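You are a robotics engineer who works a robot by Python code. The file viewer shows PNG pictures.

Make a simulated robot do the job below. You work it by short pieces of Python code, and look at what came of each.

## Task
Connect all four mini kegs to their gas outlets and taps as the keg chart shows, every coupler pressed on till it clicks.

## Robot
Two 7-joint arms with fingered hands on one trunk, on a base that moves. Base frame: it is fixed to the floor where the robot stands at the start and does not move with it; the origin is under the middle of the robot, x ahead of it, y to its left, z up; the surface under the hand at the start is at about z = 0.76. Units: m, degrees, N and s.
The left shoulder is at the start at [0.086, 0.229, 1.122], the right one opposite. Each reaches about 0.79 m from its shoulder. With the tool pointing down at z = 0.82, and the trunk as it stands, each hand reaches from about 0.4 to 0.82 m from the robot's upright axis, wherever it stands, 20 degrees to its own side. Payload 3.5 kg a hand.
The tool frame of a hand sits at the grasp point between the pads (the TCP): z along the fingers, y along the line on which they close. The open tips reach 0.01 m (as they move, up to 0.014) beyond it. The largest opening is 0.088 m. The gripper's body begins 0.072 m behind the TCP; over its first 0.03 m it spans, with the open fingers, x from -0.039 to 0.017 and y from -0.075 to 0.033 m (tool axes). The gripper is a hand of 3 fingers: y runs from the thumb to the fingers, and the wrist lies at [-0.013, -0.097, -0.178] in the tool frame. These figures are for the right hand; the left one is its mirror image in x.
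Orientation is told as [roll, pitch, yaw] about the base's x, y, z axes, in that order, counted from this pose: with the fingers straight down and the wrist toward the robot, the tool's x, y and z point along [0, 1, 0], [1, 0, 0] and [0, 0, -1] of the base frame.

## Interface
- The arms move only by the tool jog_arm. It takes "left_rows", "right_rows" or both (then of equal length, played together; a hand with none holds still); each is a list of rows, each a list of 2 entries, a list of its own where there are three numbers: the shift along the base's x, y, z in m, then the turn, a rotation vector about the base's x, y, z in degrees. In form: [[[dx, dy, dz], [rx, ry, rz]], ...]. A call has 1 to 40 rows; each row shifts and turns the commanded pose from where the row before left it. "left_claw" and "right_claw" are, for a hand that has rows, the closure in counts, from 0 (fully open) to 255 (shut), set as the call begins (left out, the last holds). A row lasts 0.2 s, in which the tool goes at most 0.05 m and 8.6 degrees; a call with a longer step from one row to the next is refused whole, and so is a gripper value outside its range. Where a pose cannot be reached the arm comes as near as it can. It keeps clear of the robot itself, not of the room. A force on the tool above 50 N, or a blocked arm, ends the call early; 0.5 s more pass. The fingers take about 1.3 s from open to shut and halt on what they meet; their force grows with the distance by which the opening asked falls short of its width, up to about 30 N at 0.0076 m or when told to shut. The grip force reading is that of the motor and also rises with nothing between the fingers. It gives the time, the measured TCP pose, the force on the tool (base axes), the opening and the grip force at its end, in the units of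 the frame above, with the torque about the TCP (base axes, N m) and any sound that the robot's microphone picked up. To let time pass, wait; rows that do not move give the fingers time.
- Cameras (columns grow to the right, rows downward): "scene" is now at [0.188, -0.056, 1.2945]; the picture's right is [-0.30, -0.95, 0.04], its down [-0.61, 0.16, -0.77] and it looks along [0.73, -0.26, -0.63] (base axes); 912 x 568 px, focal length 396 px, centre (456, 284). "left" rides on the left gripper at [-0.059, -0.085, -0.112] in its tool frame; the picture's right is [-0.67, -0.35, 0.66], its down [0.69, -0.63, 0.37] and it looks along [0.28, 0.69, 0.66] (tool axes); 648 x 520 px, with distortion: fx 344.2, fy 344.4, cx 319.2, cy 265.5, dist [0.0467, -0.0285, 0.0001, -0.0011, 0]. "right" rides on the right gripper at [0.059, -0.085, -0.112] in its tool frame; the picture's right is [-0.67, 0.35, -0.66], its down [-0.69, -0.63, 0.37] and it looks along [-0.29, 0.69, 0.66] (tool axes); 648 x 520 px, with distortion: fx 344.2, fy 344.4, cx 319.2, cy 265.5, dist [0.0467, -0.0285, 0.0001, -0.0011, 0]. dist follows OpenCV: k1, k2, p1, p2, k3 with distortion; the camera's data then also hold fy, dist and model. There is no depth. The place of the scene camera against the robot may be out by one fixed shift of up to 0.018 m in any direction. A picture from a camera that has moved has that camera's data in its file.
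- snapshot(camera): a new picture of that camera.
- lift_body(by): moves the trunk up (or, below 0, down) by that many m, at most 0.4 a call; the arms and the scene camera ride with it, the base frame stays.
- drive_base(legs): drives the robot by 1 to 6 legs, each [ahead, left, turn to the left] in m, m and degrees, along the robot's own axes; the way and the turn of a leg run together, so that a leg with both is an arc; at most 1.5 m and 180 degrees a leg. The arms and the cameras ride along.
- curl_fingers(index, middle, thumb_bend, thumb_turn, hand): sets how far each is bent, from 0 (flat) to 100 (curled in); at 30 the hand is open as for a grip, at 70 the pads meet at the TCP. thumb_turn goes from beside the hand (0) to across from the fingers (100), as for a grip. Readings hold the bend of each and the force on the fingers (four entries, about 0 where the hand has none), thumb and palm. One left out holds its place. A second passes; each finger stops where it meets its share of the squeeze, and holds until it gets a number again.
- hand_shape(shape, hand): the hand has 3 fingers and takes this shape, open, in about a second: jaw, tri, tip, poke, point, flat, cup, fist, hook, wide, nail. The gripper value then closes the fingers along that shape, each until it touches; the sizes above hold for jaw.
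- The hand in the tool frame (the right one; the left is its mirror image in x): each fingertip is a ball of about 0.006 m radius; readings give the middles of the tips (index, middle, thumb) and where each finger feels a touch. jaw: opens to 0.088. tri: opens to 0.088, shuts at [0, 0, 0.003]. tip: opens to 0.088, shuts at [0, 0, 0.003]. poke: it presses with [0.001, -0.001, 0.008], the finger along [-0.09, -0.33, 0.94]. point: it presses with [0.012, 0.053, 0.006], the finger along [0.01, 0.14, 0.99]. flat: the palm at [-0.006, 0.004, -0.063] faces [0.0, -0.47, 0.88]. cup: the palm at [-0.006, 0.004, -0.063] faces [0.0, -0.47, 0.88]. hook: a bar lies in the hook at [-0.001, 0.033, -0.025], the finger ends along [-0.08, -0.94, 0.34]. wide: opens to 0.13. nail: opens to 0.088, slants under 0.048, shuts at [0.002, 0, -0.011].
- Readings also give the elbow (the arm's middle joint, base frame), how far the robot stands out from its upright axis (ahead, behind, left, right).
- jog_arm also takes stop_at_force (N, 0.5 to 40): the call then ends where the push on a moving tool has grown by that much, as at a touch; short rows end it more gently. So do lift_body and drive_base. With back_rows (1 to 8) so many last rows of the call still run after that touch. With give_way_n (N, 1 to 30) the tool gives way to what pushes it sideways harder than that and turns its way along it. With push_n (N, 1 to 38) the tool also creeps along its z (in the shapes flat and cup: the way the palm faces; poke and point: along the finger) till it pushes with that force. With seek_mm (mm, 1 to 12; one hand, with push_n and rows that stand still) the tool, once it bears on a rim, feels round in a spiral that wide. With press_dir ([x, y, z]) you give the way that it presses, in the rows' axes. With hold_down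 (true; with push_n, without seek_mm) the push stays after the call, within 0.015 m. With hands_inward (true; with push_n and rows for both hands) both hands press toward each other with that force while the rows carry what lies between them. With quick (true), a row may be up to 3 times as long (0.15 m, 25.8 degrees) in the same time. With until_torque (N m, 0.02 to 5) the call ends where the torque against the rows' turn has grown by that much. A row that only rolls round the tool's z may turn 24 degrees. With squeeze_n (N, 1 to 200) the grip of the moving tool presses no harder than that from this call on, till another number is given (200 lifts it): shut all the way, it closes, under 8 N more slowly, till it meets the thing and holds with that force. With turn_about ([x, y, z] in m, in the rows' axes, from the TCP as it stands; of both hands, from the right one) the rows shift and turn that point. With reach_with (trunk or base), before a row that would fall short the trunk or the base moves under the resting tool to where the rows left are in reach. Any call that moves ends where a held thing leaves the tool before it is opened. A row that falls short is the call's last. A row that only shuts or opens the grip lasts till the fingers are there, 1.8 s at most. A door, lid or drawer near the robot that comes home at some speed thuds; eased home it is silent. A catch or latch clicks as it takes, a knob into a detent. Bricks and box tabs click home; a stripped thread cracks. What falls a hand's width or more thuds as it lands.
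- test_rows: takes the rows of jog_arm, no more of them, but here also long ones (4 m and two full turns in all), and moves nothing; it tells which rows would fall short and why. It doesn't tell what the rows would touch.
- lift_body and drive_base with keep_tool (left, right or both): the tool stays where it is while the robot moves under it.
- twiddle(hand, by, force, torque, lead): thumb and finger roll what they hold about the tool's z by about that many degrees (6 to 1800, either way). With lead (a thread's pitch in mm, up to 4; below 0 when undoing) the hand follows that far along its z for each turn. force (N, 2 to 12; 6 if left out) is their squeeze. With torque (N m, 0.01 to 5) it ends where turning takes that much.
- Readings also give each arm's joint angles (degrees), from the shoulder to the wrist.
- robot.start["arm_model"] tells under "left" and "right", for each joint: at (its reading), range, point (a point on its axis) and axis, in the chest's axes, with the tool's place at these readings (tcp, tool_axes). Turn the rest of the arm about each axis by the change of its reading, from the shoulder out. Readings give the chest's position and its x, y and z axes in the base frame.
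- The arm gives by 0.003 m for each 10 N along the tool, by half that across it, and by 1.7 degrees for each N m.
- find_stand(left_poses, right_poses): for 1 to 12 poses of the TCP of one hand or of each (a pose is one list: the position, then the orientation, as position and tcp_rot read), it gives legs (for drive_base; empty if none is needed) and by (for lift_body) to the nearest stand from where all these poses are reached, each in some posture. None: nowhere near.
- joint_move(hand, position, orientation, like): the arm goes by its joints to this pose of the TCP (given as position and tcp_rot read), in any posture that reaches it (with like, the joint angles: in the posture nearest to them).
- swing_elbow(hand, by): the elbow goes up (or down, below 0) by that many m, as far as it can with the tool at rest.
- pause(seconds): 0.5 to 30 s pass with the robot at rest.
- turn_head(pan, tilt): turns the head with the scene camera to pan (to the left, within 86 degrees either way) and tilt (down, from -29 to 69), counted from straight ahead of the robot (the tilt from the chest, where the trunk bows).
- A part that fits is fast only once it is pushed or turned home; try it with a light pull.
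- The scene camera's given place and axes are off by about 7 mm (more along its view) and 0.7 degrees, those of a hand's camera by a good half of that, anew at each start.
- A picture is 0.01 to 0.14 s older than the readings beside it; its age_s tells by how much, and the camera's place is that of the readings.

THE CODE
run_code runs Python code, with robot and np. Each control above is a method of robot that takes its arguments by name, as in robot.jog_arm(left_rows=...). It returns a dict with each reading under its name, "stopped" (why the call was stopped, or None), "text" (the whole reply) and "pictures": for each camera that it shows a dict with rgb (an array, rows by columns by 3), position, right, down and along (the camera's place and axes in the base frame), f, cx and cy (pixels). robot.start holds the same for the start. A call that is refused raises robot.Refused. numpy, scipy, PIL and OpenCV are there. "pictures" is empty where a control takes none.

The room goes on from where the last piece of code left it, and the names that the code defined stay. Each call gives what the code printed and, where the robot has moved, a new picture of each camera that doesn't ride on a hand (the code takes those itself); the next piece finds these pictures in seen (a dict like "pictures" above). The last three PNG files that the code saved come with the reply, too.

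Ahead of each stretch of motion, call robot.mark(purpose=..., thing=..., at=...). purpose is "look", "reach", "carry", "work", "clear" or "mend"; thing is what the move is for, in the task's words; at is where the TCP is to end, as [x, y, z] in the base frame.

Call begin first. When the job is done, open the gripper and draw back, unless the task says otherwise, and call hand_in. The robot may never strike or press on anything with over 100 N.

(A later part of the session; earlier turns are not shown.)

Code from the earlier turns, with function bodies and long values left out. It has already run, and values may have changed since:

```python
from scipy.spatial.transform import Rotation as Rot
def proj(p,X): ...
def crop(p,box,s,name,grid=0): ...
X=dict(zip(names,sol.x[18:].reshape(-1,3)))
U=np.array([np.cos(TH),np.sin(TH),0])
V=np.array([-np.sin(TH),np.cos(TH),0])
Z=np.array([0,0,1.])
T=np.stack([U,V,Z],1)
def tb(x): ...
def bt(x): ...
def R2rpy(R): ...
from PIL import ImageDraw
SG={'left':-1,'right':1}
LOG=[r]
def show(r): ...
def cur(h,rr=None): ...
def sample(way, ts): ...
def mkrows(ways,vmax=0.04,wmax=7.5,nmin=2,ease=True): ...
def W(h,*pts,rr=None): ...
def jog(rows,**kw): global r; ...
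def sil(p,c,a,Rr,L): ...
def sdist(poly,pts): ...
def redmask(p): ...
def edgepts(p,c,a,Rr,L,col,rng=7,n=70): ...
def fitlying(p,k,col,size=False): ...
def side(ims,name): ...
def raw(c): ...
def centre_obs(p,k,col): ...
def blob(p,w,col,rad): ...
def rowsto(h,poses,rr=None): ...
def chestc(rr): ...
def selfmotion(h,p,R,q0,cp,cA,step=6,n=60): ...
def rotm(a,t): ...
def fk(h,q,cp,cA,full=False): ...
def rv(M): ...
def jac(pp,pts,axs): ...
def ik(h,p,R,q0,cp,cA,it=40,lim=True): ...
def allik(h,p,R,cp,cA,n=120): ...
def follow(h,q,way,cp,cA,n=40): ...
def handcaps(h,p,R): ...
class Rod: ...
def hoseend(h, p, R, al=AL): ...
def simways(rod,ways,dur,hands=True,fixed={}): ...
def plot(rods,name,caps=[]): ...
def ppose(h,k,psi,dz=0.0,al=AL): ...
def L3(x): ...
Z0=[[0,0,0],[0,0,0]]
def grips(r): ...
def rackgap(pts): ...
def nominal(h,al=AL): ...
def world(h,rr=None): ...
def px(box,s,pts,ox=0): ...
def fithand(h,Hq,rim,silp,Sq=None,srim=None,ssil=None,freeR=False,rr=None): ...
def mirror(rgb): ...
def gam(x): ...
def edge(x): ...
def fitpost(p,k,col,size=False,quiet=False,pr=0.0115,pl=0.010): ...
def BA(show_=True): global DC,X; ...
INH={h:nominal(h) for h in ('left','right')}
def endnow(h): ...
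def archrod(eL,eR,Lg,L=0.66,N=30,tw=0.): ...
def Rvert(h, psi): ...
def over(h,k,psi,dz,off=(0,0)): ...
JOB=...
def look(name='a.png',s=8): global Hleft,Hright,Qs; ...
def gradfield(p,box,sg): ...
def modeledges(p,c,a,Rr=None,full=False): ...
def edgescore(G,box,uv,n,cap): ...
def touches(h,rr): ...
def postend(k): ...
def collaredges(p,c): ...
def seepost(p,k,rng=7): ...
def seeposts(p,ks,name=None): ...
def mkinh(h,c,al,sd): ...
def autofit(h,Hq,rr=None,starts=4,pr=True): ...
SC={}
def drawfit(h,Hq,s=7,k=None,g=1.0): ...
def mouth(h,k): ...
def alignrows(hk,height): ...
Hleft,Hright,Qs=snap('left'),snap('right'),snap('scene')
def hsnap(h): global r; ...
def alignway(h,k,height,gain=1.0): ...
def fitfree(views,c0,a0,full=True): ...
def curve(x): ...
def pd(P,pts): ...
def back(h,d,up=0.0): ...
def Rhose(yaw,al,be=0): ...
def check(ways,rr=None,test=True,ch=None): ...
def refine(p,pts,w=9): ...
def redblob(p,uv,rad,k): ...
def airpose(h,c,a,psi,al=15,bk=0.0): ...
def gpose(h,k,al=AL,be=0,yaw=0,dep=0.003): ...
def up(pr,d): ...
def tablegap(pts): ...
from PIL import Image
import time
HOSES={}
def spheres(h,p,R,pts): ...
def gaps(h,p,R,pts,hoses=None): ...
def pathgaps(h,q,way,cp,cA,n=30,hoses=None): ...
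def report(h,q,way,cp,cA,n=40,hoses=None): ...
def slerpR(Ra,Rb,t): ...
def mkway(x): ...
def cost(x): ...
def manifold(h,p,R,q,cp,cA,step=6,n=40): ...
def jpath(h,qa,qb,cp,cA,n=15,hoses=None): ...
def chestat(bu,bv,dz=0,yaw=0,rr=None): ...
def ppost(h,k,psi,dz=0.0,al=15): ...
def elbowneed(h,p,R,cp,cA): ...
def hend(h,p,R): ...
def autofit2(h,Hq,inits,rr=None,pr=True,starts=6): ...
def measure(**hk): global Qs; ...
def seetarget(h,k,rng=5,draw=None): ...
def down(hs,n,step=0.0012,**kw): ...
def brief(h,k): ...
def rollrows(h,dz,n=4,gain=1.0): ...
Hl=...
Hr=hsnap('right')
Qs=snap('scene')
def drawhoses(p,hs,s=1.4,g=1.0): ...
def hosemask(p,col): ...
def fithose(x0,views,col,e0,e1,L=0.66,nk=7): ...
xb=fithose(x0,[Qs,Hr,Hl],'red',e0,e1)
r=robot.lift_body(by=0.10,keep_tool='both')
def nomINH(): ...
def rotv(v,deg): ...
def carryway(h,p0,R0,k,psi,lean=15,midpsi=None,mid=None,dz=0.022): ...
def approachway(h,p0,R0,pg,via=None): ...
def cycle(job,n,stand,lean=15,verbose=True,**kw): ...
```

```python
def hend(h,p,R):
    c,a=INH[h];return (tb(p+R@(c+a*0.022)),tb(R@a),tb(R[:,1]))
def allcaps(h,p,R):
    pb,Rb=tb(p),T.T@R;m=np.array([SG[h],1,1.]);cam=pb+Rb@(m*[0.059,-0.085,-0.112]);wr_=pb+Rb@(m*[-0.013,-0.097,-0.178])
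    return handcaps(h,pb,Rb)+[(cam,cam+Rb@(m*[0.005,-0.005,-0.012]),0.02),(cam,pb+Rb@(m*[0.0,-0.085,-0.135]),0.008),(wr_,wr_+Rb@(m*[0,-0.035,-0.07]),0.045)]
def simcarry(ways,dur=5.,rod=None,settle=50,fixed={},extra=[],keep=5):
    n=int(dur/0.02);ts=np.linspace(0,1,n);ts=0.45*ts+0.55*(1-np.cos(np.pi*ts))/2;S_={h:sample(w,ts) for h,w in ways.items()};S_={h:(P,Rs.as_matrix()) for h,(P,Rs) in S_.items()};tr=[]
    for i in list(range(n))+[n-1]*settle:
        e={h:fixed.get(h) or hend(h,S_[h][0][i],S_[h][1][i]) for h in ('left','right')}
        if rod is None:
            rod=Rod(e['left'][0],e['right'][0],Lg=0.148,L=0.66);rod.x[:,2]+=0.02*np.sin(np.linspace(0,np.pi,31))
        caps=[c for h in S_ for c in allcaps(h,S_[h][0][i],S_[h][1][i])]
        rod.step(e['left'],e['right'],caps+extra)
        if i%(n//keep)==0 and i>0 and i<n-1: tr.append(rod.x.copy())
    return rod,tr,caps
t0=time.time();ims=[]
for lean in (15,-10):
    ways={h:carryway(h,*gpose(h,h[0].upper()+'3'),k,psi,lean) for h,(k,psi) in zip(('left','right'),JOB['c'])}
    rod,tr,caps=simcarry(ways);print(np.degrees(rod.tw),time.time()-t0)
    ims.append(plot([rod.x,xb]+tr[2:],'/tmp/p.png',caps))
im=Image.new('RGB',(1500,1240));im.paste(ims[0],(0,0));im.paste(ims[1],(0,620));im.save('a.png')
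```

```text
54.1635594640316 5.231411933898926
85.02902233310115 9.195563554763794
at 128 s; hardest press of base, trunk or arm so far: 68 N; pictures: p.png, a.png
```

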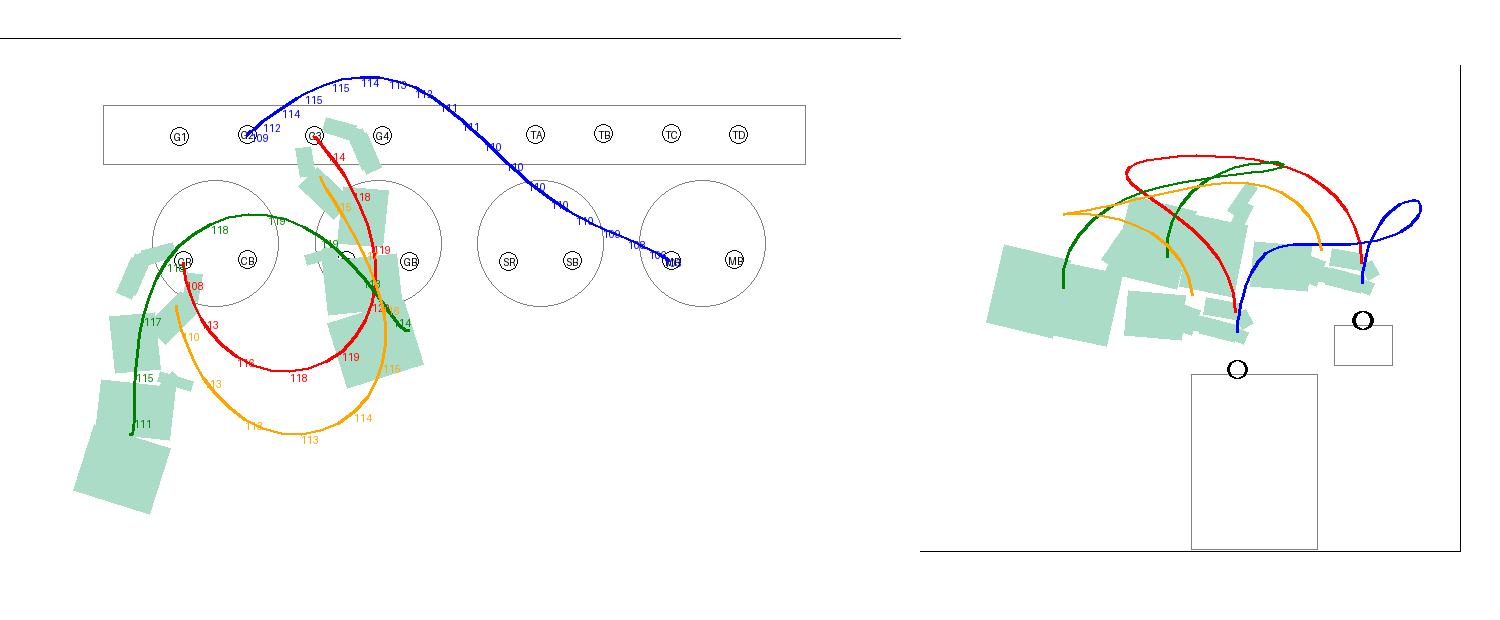

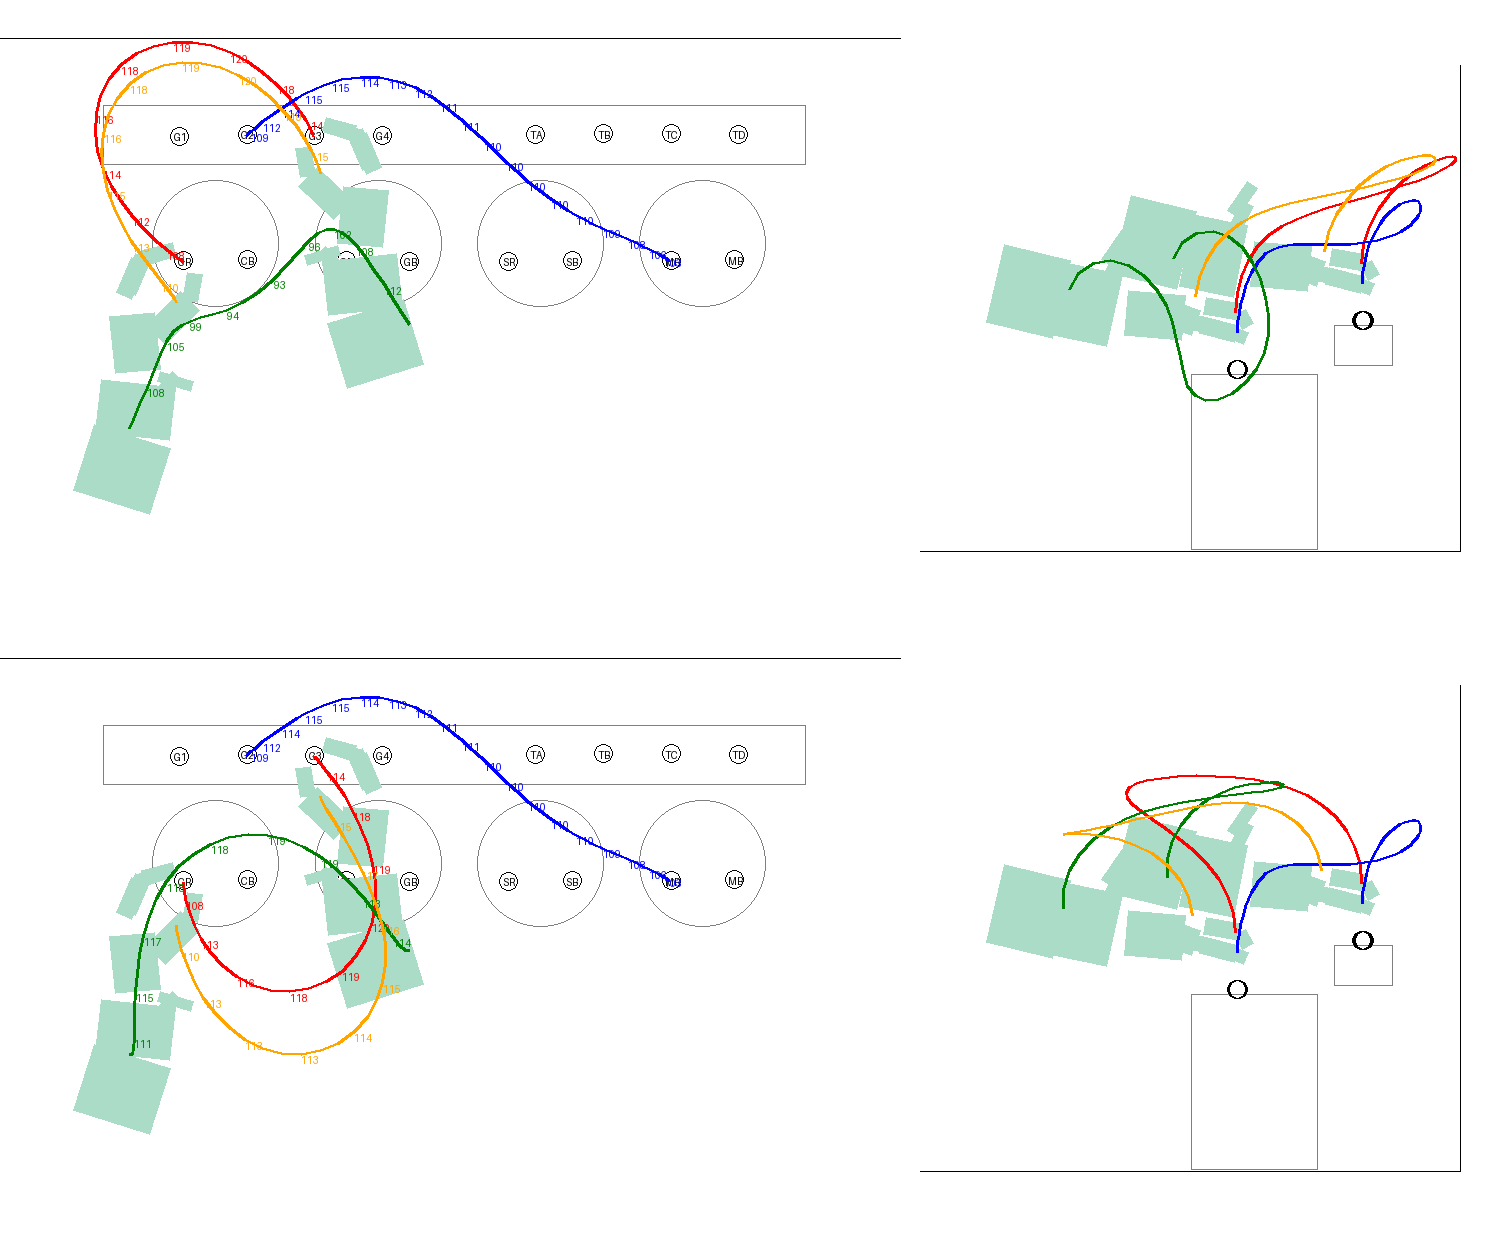

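```python
def carryway(h,p0,R0,k,psi,lean=8,lean2=None,midpsi=None,mid=None,dz=0.022,near=(-0.03,0,0.016)):
    pe,Re=over(h,k,psi,dz);e=tb(pe);s=tb(p0);sg=-SG[h]
    m=np.array(mid) if mid is not None else np.array([e[0]-0.17,e[1]+sg*0.07,max(e[2]+0.015,1.04)])
    Rm=rotv(V,lean)@Rvert(h,midpsi or psi+8)
    p1=bt([s[0]+0.008,s[1]-sg*0.015,s[2]+0.06]);p2=bt([s[0]+0.35*(m[0]-s[0]),s[1]+0.45*(m[1]-s[1]),s[2]+0.72*(m[2]-s[2])])
    return [(0,p0,R0),(0.14,p1,slerpR(R0,Rm,0.05)),(0.42,p2,slerpR(R0,Rm,0.6)),(0.7,bt(m),Rm),(0.9,pe+T@np.array(near),rotv(V,lean if lean2 is None else lean2)@Rvert(h,psi+2)),(1,pe,Re)]
def simcarry(ways,dur=5.,rod=None,settle=50,fixed={},extra=[],keep=10,Lg=0.148):
    n=int(dur/0.02);ts=np.linspace(0,1,n);ts=0.45*ts+0.55*(1-np.cos(np.pi*ts))/2;S_={h:sample(w,ts) for h,w in ways.items()};S_={h:(P,Rs.as_matrix()) for h,(P,Rs) in S_.items()};tr=[]
    for i in list(range(n))+[n-1]*settle:
        e={h:fixed.get(h) or hend(h,S_[h][0][i],S_[h][1][i]) for h in ('left','right')}
        if rod is None:
            rod=Rod(e['left'][0],e['right'][0],Lg=Lg,L=0.66);rod.x[:,2]+=0.02*np.sin(np.linspace(0,np.pi,31))
        caps=[c for h in S_ for c in allcaps(h,S_[h][0][i],S_[h][1][i])]
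        rod.step(e['left'],e['right'],caps+extra)
        if i%(n//keep)==0 and i>0 and i<n-1: tr.append(rod.x.copy())
    return rod,tr,caps
for lean,lean2 in ((0,0),(0,8),(4,8),(8,8),(-5,10)):
  for Lg in (0.135,0.16):
    ways={h:carryway(h,*gpose(h,h[0].upper()+'3'),k,psi,lean,lean2) for h,(k,psi) in zip(('left','right'),JOB['c'])}
    rod,tr,caps=simcarry(ways,Lg=Lg);print(lean,lean2,Lg,'mid',[tuple(np.round(x[15][[0,2]],2).tolist()) for x in tr[3:]],'final',np.round(rod.x[15],2))
```

```text
0 0 0.135 mid [(0.62, 0.83), (0.74, 0.91), (0.82, 0.97), (0.9, 1.17), (1.01, 1.1), (1.02, 1.08)] final [1.02 0.38 1.08]
0 0 0.16 mid [(0.68, 0.87), (0.78, 1.14), (0.77, 1.27), (0.74, 1.32), (0.75, 1.32), (0.79, 1.31)] final [0.89 0.3  1.3 ]
0 8 0.135 mid [(0.62, 0.83), (0.74, 0.91), (0.82, 0.97), (0.9, 1.17), (1.02, 1.07), (1.02, 1.05)] final [1.02 0.37 1.06]
0 8 0.16 mid [(0.68, 0.87), (0.78, 1.14), (0.77, 1.27), (0.74, 1.32), (0.81, 1.33), (0.94, 1.28)] final [0.93 0.32 1.28]
4 8 0.135 mid [(0.63, 0.83), (0.74, 0.91), (0.78, 0.94), (0.91, 1.14), (1.02, 1.07), (1.02, 1.05)] final [1.02 0.37 1.06]
4 8 0.16 mid [(0.69, 0.88), (0.79, 1.12), (0.81, 1.24), (0.81, 1.3), (0.89, 1.3), (0.99, 1.23)] final [0.93 0.32 1.28]
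8 8 0.135 mid [(0.64, 0.83), (0.74, 0.91), (0.78, 0.93), (0.93, 1.08), (1.02, 1.08), (1.02, 1.07)] final [1.02 0.38 1.07]
8 8 0.16 mid [(0.7, 0.88), (0.81, 1.1), (0.84, 1.22), (0.85, 1.27), (0.94, 1.27), (1.0, 1.22)] final [0.93 0.32 1.28]
-5 10 0.135 mid [(0.61, 0.83), (0.7, 0.89), (0.84, 1.01), (0.89, 1.2), (1.02, 1.08), (1.02, 1.06)] final [1.02 0.38 1.06]
-5 10 0.16 mid [(0.66, 0.86), (0.78, 1.15), (0.69, 1.3), (0.63, 1.29), (0.73, 1.31), (0.91, 1.3)] final [0.93 0.32 1.28]
at 128 s; hardest press of base, trunk or arm so far: 68 N; pictures: none, as the robot has not moved
```

```python
import os
print([f for f in os.listdir('.') if f.endswith('.png')])
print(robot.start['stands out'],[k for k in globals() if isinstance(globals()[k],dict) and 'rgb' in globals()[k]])
Image.fromarray(robot.start['pictures']['scene']['rgb']).save('a.png')
print(robot.find_stand(left_poses=[[L3(ppost('left','CR',45)[0]),L3(R2rpy(ppost('left','CR',45)[1]))]],right_poses=[[L3(ppost('right','G3',45)[0]+0.1*U),L3(R2rpy(ppost('right','G3',45)[1]))]])['text'][:400])
```

```text
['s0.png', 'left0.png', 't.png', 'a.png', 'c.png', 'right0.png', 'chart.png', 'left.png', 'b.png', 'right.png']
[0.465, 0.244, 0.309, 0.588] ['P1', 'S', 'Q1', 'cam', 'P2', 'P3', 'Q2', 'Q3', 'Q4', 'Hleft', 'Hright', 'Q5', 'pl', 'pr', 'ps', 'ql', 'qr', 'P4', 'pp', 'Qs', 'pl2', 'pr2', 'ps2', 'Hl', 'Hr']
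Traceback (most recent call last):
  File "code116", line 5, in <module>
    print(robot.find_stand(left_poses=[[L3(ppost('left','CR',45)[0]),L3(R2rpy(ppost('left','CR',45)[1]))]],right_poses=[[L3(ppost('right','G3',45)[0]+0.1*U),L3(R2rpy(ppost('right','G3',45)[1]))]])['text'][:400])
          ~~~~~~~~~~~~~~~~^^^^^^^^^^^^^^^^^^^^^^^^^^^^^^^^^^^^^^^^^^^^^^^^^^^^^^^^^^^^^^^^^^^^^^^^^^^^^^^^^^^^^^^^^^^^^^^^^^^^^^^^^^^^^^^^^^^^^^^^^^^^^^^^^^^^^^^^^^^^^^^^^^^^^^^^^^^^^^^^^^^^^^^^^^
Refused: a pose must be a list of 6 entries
at 128 s; hardest press of base, trunk or arm so far: 68 N; pictures: a.png
```

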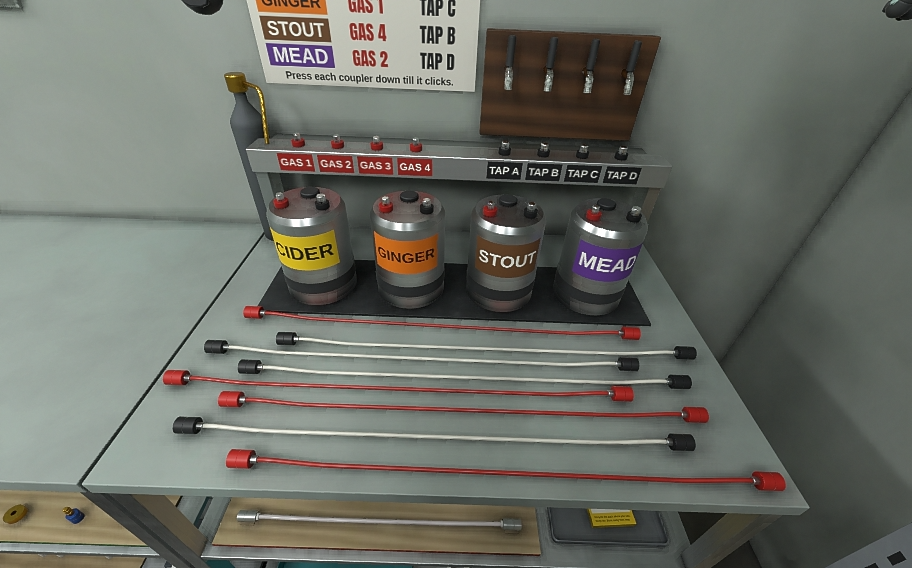

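```python
def cycle(job,n,stand,keep=True,mids={},vias={},**kw):
    c_,A_=chestat(*stand[:2],0,stand[2]);c0,A0=chestc(r);out={}
    for h,(k,psi) in zip(('left','right'),JOB[job]):
        q=np.array(r[h+'_joint angles']);p,R=cur(h)
        for s in np.linspace(0,1,6): q,e,_=ik(h,p,R,q,c0+(c_-c0)*s,A_)
        pk=gpose(h,h[0].upper()+str(n));pg=up(pk,0.07)
        q=report(h,q,approachway(h,p,R,pg,vias.get(h)),c_,A_,n=25);q=report(h,q,[(0,*pg),(1,*pk)],c_,A_,n=5)
        out[h]=carryway(h,*pk,k,psi,mid=mids.get(h),**kw);q=report(h,q,out[h],c_,A_,n=35)
    return out
mids=dict(left=(0.64,0.37,1.05),right=(0.73,0.02,1.08))
cw=cycle('c',3,(0.138,0.195,0),mids=mids,lean=3,lean2=8)
for Lg in (0.135,0.148,0.16):
    rod,tr,caps=simcarry(cw,Lg=Lg);print(Lg,'mid',[tuple(np.round(x[15][[0,2]],2).tolist()) for x in tr[3:]],'final',np.round(rod.x[15],2))
```

```text
left end q [  43.   40.  -68.  125.   55. -128.  121.] err 0.000 limit margin [109.  50.  79.  12. 107.  36.  33.] {'table': '0.157@1.00', 'handtable': '0.070@1.00', 'rack': '1.000@0.00', 'keg': '0.065@0.38', 'mani': '0.041@0.00', 'hose': '0.059@0.00'}
left end q [  42.   38.  -76.  115.   41. -113.  118.] err 0.000 limit margin [108.  61.  71.  19. 109.  36.  51.] {'table': '0.122@1.00', 'handtable': '0.000@1.00', 'rack': '1.000@0.00', 'keg': '0.173@0.00', 'mani': '0.329@0.00', 'hose': '0.404@0.00'}
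left end q [ 41.  34. -38.  97.   1. -54. 158.] err 0.000 limit margin [ 84.  57.  71.   1. 114.  43.  14.] {'table': '0.122@0.00', 'handtable': '0.000@0.00', 'rack': '1.000@0.00', 'keg': '0.028@1.00', 'mani': '0.088@1.00', 'hose': '0.146@1.00'}
right end q [  5.  24.  40. 103.  56. -92.  -8.] err 0.000 limit margin [ 71.  44. 101.  23.  78.  46.  73.] {'table': '0.105@0.00', 'handtable': '0.070@1.00', 'rack': '0.106@0.92', 'keg': '0.163@0.83', 'mani': '0.249@0.00', 'hose': '0.141@0.00'}
right end q [  4.  20.  38.  93.  49. -76. -19.] err 0.000 limit margin [ 70.  43. 107.  41. 108.  72. 153.] {'table': '0.107@1.00', 'handtable': '0.000@1.00', 'rack': '0.107@1.00', 'keg': '0.179@0.00', 'mani': '0.326@0.00', 'hose': '0.269@0.00'}
right end q [ 67.  -8.  18.  46. -15. -28.  98.] err 0.000 limit margin [ 70.   8. 103.  16.  82.  50.  74.] {'table': '0.074@0.59', 'handtable': '0.000@0.00', 'rack': '0.105@0.03', 'keg': '0.073@1.00', 'mani': '0.032@1.00', 'hose': '0.048@0.97'}
0.135 mid [(0.62, 0.84), (0.74, 0.93), (0.85, 1.08), (0.92, 1.14), (1.02, 1.07), (1.02, 1.05)] final [1.02 0.37 1.06]
0.148 mid [(0.64, 0.86), (0.78, 1.03), (0.83, 1.18), (0.87, 1.25), (0.98, 1.22), (1.02, 1.16)] final [1.02 0.36 1.18]
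0.16 mid [(0.68, 0.89), (0.76, 1.13), (0.77, 1.25), (0.76, 1.31), (0.84, 1.33), (0.97, 1.26)] final [0.93 0.32 1.28]
at 128 s; hardest press of base, trunk or arm so far: 68 N; pictures: none, as the robot has not moved
```

```python
robot.mark(purpose='reach',thing='second red gas line (both couplers)',at=L3(gpose('left','L3')[0]))
r=robot.drive_base(legs=[[0.0,0.06,0.0]],keep_tool='both');LOG.append(r);show(r)
cp,cA=chestc(r);print(np.round(tb(np.r_[r['robot x, y, heading'][:2],0]),3))
ways={h:approachway(h,*cur(h),up(gpose(h,h[0].upper()+'3'),0.07)) for h in ('left','right')}
for h in ways: report(h,np.array(r[h+'_joint angles']),ways[h],cp,cA)
rows=mkrows(ways);print(len(rows['left_rows']),robot.test_rows(**rows)['text'].split('\n')[0])
```

```text
t 129.7 stopped None
left uvz [0.888  0.2745 1.0681] rot [-72.9, -3.8, 25.6] F [ 0.7  0.4 -1. ] open 0.0428 grip 0.1 elbow [0.445 0.506 1.051] q [56.2, 26.7, -32.4, 75.4, 9.5, -45.5, 138.9]
right uvz [ 0.6909 -0.2416  1.1679] rot [70.1, 0.2, -77.4] F [ 0.1 -0.4  0.1] open 0.0458 grip 0.0 elbow [ 0.358 -0.152  0.973] q [35.4, 21.5, 37.2, 121.2, 54.3, -101.9, 99.7]
   trunk travel left (down, up): [-0.274, 0.181]
   robot x, y, heading: [0.1885, 0.1409, -17.8]
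   stands out: [0.781, 0.256, 0.375, 0.504]
   chest position: [0.2015, 0.1182, 1.2001]
   hardest press of base, trunk or arm so far: 68 N
   stops so far: 3
[0.137 0.192 0.   ]
left end q [  43.   41.  -68.  125.   55. -128.  120.] err 0.000 limit margin [109.  50.  79.  12. 107.  36.  33.] {'table': '0.158@1.00', 'handtable': '0.070@1.00', 'rack': '1.000@0.00', 'keg': '0.066@0.38', 'mani': '0.042@0.00', 'hose': '0.058@0.00'}
right end q [  4.  24.  39. 103.  56. -91.  -7.] err 0.000 limit margin [ 70.  44. 102.  22.  78.  46.  72.] {'table': '0.107@0.00', 'handtable': '0.070@1.00', 'rack': '0.106@0.90', 'keg': '0.163@0.82', 'mani': '0.250@0.00', 'hose': '0.143@0.00'}
19 every row is in reach
at 130 s; hardest press of base, trunk or arm so far: 68 N; pictures: scene
```

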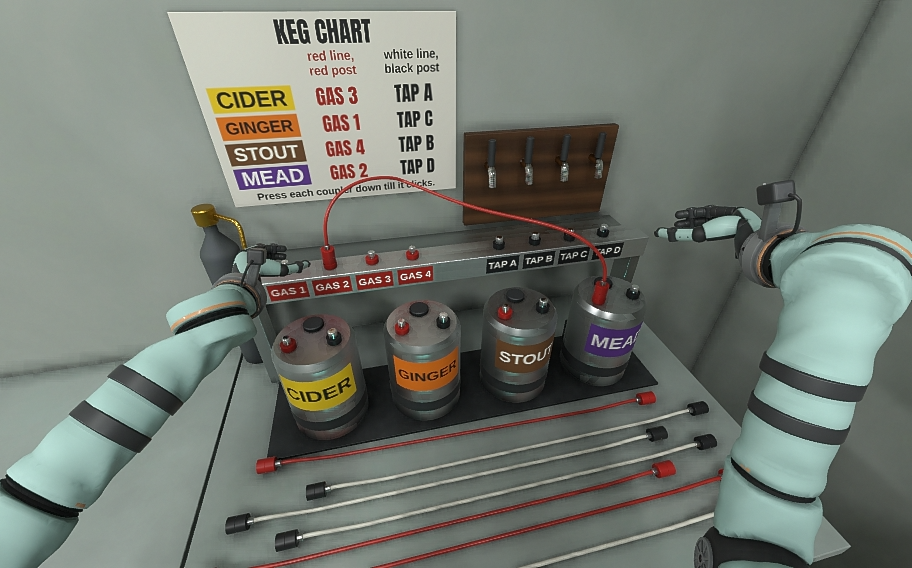

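```python
jog(rows,left_claw=150,right_claw=150,squeeze_n=26);show(r)
def seelying(n,col,g=1.0):
    ims=[];out={}
    for h in ('left','right'):
        k=h[0].upper()+str(n);p=hsnap(h);m,x=fitlying(p,k,col);out[h]=(m,x)
        u,v=proj(p,m[0])[0].astype(int);box=(u-70,v-70,u+70,v+60);im=crop((255*(p['rgb']/255.)**g).astype(np.uint8),box,6,'/tmp/t.jpg',20);d=ImageDraw.Draw(im)
        hh=(sil(p,*m)-box[:2]+.5)*6;d.line([tuple(x) for x in np.vstack([hh,hh[:1]])],fill='yellow');ims.append(im)
    side(ims,'a.png');side([Image.fromarray(Hleft['rgb']),Image.fromarray(Hright['rgb'])],'b.png');return out
LY=seelying(3,'red')
```

```text
t 134.6 stopped None
left uvz [0.534  0.3203 0.8438] rot [14.8, 0.2, -17.7] F [ 0.1 -1.   0.8] open 0.0342 grip 0.0 elbow [0.376 0.587 1.022] q [42.6, 41.3, -67.5, 125.7, 55.1, -127.3, 120.1]
right uvz [ 0.5398 -0.3774  0.8433] rot [-14.9, -0.2, -17.4] F [ 0.3 -0.5 -0.3] open 0.0367 grip 0.1 elbow [ 0.185 -0.202  0.934] q [1.8, 27.7, 35.3, 102.9, 56.7, -87.8, -4.7]
   left joints allow a turn about the tool's z of: [320.0, -60.0]
   right joints allow a turn about the tool's z of: [180.0, -240.0]
   trunk travel left (down, up): [-0.274, 0.181]
   robot x, y, heading: [0.1884, 0.1408, -17.8]
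   stands out: [0.455, 0.256, 0.44, 0.589]
   chest position: [0.2017, 0.1189, 1.2004]
   hardest press of base, trunk or arm so far: 68 N
   stops so far: 3
left settled - reading mm [0.7 0.  1.1] deg 0.16
L3 du,dv mm, yaw, R, L [-0.1  -0.2  -0.29 11.5  28.  ] n 63 med 0.77
right settled - reading mm [-0.8  0.2  1.1] deg 0.15
R3 du,dv mm, yaw, R, L [-0.96  1.35 -1.67 11.5  28.  ] n 63 med 0.61
at 135 s; hardest press of base, trunk or arm so far: 68 N; pictures: scene, a.png, b.png
```

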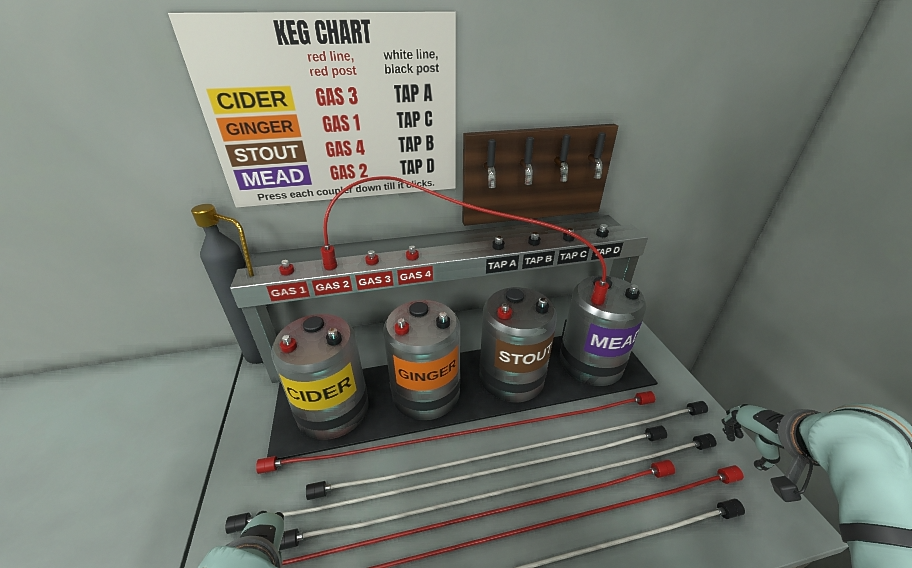

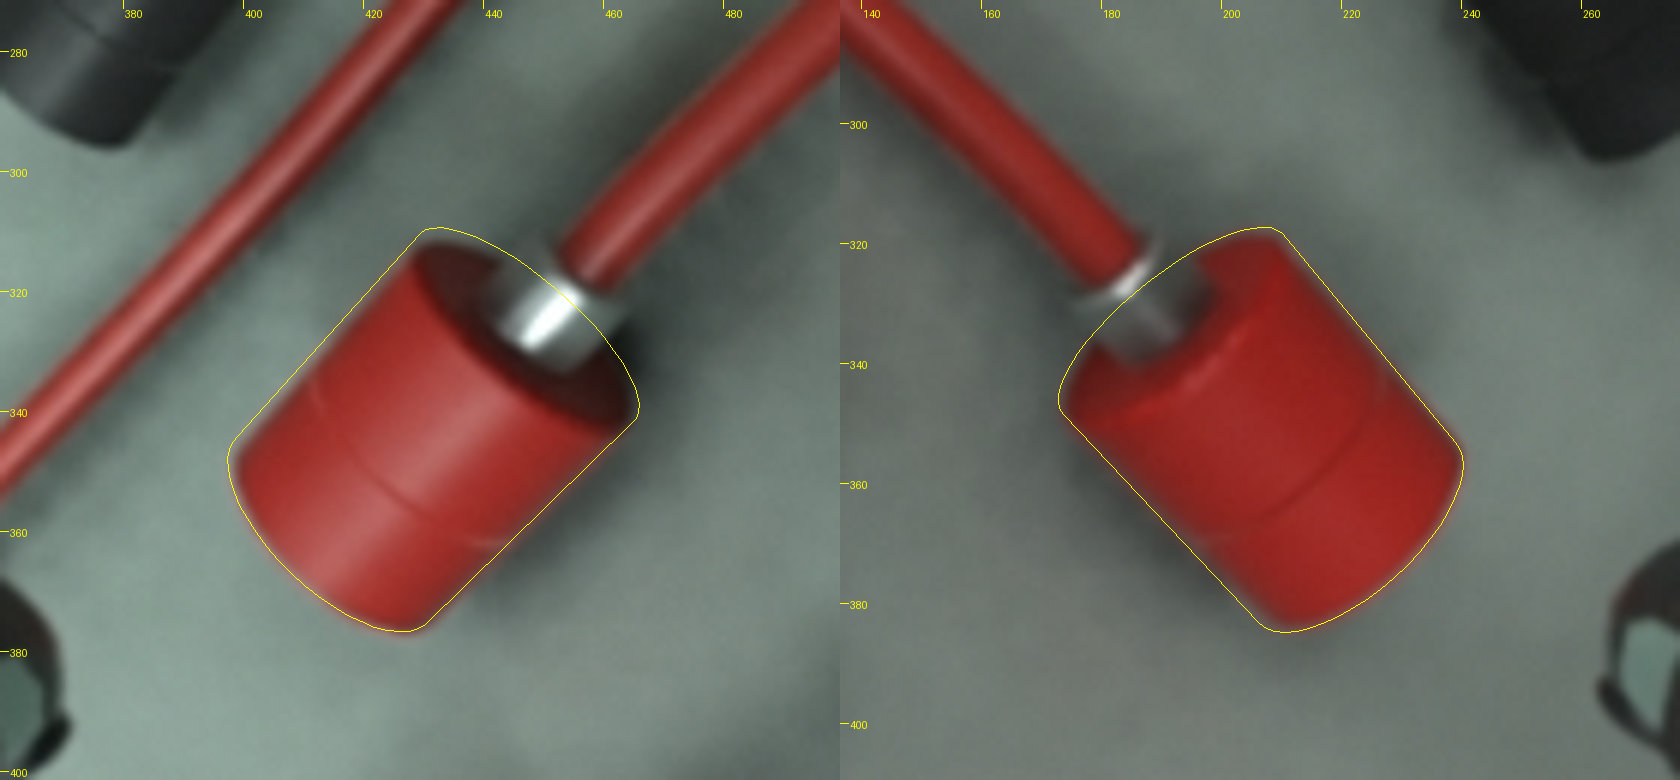

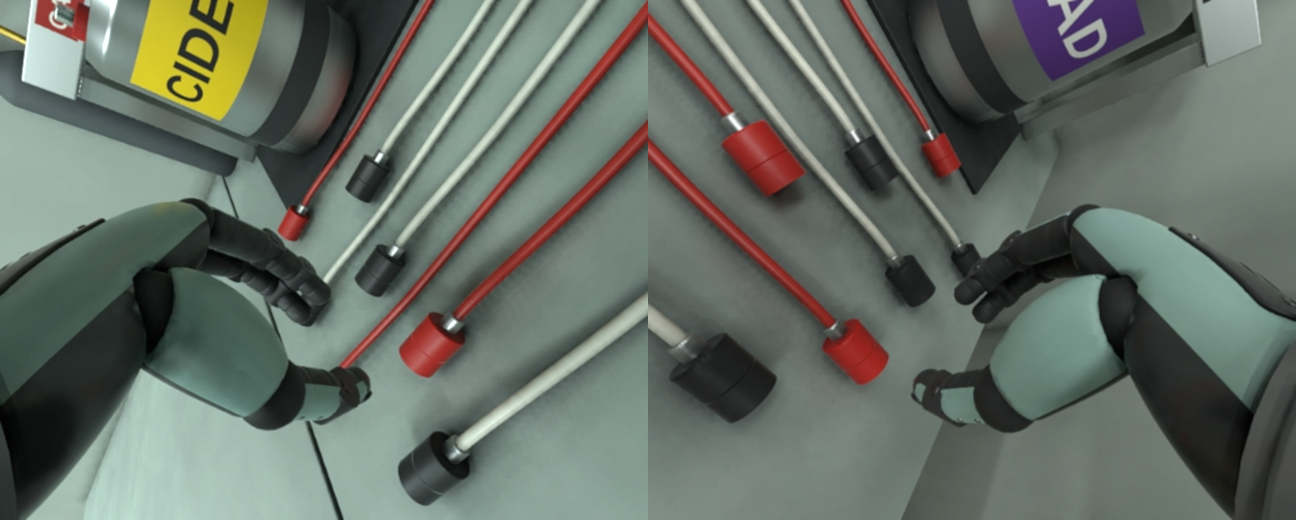

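```python
def graspways(n,LY,be=0):
    ways={}
    for h in ('left','right'):
        k=h[0].upper()+str(n);(c,a,_,_),x=LY[h];X[k]=c;R=gpose(h,k,be=be)[1];ax=-a;yaw=np.degrees(np.arctan2(np.cross(SG[h]*V,ax)@Z,SG[h]*V@ax))
        ways[h]=W(h,(1,*gpose(h,k,be=be,yaw=0.7*yaw)))
    return ways
def ingrip(n,col,g=1.0):
    ims=[]
    for h in ('left','right'):
        k=h[0].upper()+str(n);p=hsnap(h);pt,R=cur(h);(c,a,_,_),x=LY[h];INH[h]=(R.T@(c-pt),R.T@-a);SC[h]=1.;print(h,'coupler in tool by pose',np.round(INH[h][0]*1000,1),'F',np.round(tb(r[h+'_ft_force']),1))
        box=dict(left=(270,255,400,405),right=(240,255,370,405))[h];im=crop((255*(p['rgb']/255.)**g).astype(np.uint8),box,6,'/tmp/t.jpg',20);d=ImageDraw.Draw(im)
        for x_,y_ in (modeledges(p,c,-a,full=True)[0]-box[:2]+.5)*6: d.ellipse([x_-1.5,y_-1.5,x_+1.5,y_+1.5],fill='yellow')
        ims.append(im)
    side(ims,'a.png')
ways=graspways(3,LY);rows=mkrows(ways,vmax=0.016);print(len(rows['left_rows']))
jog(rows);print(r['stopped']);ingrip(3,'red')
```

```text
6
None
left settled - reading mm [ 0.6 -0.5 -0.2] deg 0.10
left coupler in tool by pose [ 2.7 -2.   2.6] F [-0.5 -0.5 -0.8]
right settled - reading mm [ 0.9  1.2 -1.7] deg 0.16
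right coupler in tool by pose [-2.7 -1.9  3.2] F [-0.6  0.5  0.5]
at 136 s; hardest press of base, trunk or arm so far: 68 N; pictures: scene, a.png
```

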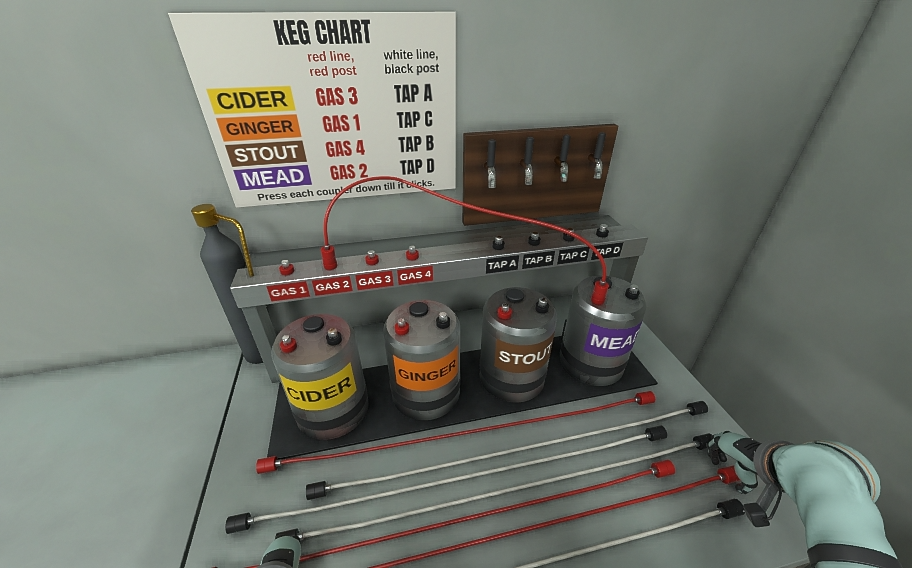

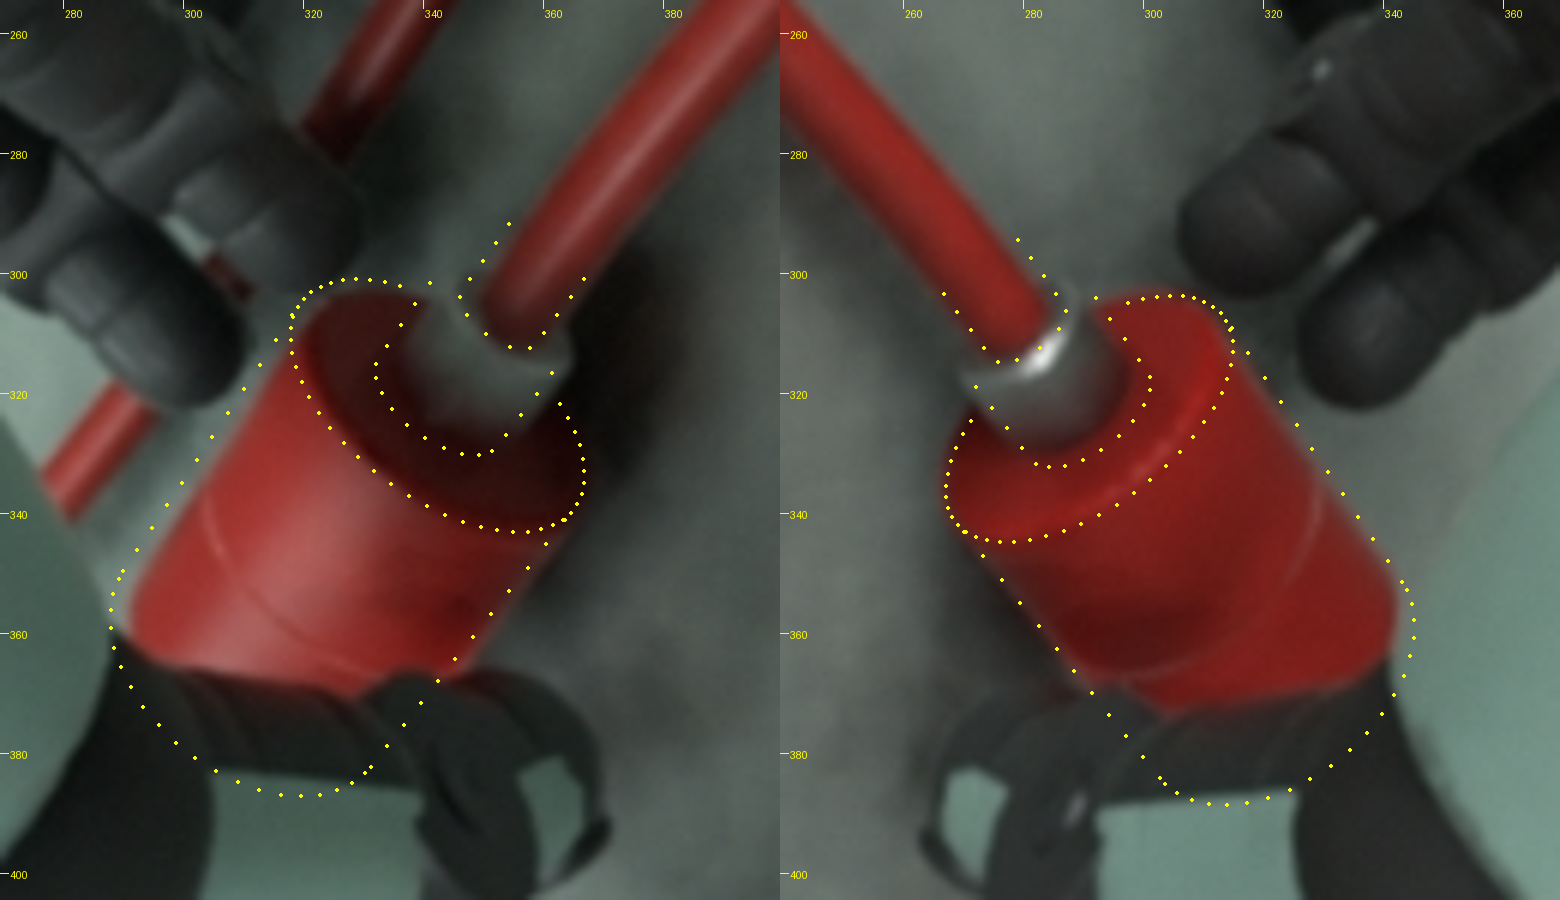

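```python
jog({'left_rows':[Z0]*7,'right_rows':[Z0]*7},left_claw=255,right_claw=255,squeeze_n=26);print(r['t'],r['stopped']);grips(r)
def inhand(g=1.0):
    ims=[]
    for h in ('left','right'):
        Hq=hsnap(h);c,a=INH[h];al=np.degrees(np.arctan2(-a[2],SG[h]*a[0]));sd=np.degrees(np.arcsin(a[1]))
        autofit2(h,Hq,[mkinh(h,[-2.5*SG[h],0,3.3],15,0),mkinh(h,c*1000,al+6,sd-9),mkinh(h,c*1000,al-6,sd+9)],starts=3);ims.append(drawfit(h,Hq,g=g))
    side(ims,'a.png')
inhand()
```

```text
138.9 None
left open 0.0157 ff [15.3, 8.6, 0.1, 0.0, 24.1, 0.0] tips [[-0.004, 0.013, 0.0029], [0.0094, 0.0129, 0.0033], [-0.0005, -0.0156, 0.0023]] touch [[-0.0031, 0.0104, 0.0027], [0.009, 0.0088, 0.0027], [0.0001, -0.0121, 0.002]]
right open 0.0154 ff [16.1, 7.7, 0.0, 0.0, 24.1, 0.0] tips [[0.0068, 0.0116, 0.0026], [-0.009, 0.0128, 0.0025], [0.0006, -0.0164, 0.0019]] touch [[0.0072, 0.0096, 0.0035], [-0.0084, 0.0103, 0.0043], [0.0001, -0.0121, 0.0021]]
left settled - reading mm [ 0.6 -0.5 -0.3] deg 0.06
  score 156.5 [ 2.6 -1.3  3. ] alpha 15.7 side 3.5 tilt [  3.2 -57.2] scale 0.996
  score 128.1 [ 2.1 -0.1  3.7] alpha 29.7 side -12.4 tilt [-12.5 -54.2] scale 0.990
  score 156.4 [ 2.7 -1.3  3. ] alpha 15.6 side 3.8 tilt [  3.5 -57.2] scale 0.996
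right settled - reading mm [ 0.8  1.2 -1.7] deg 0.11
  score 153.0 [-1.7 -0.9  4.1] alpha 16.2 side -3.0 tilt [-1.9 57.2] scale 1.000
  score 152.9 [-1.7 -0.9  4.1] alpha 16.2 side -3.1 tilt [-2.  57.2] scale 1.000
  score 153.0 [-1.6 -1.   3.9] alpha 16.2 side -3.0 tilt [-1.9 57.2] scale 0.998
at 139 s; hardest press of base, trunk or arm so far: 68 N; pictures: scene, a.png
```

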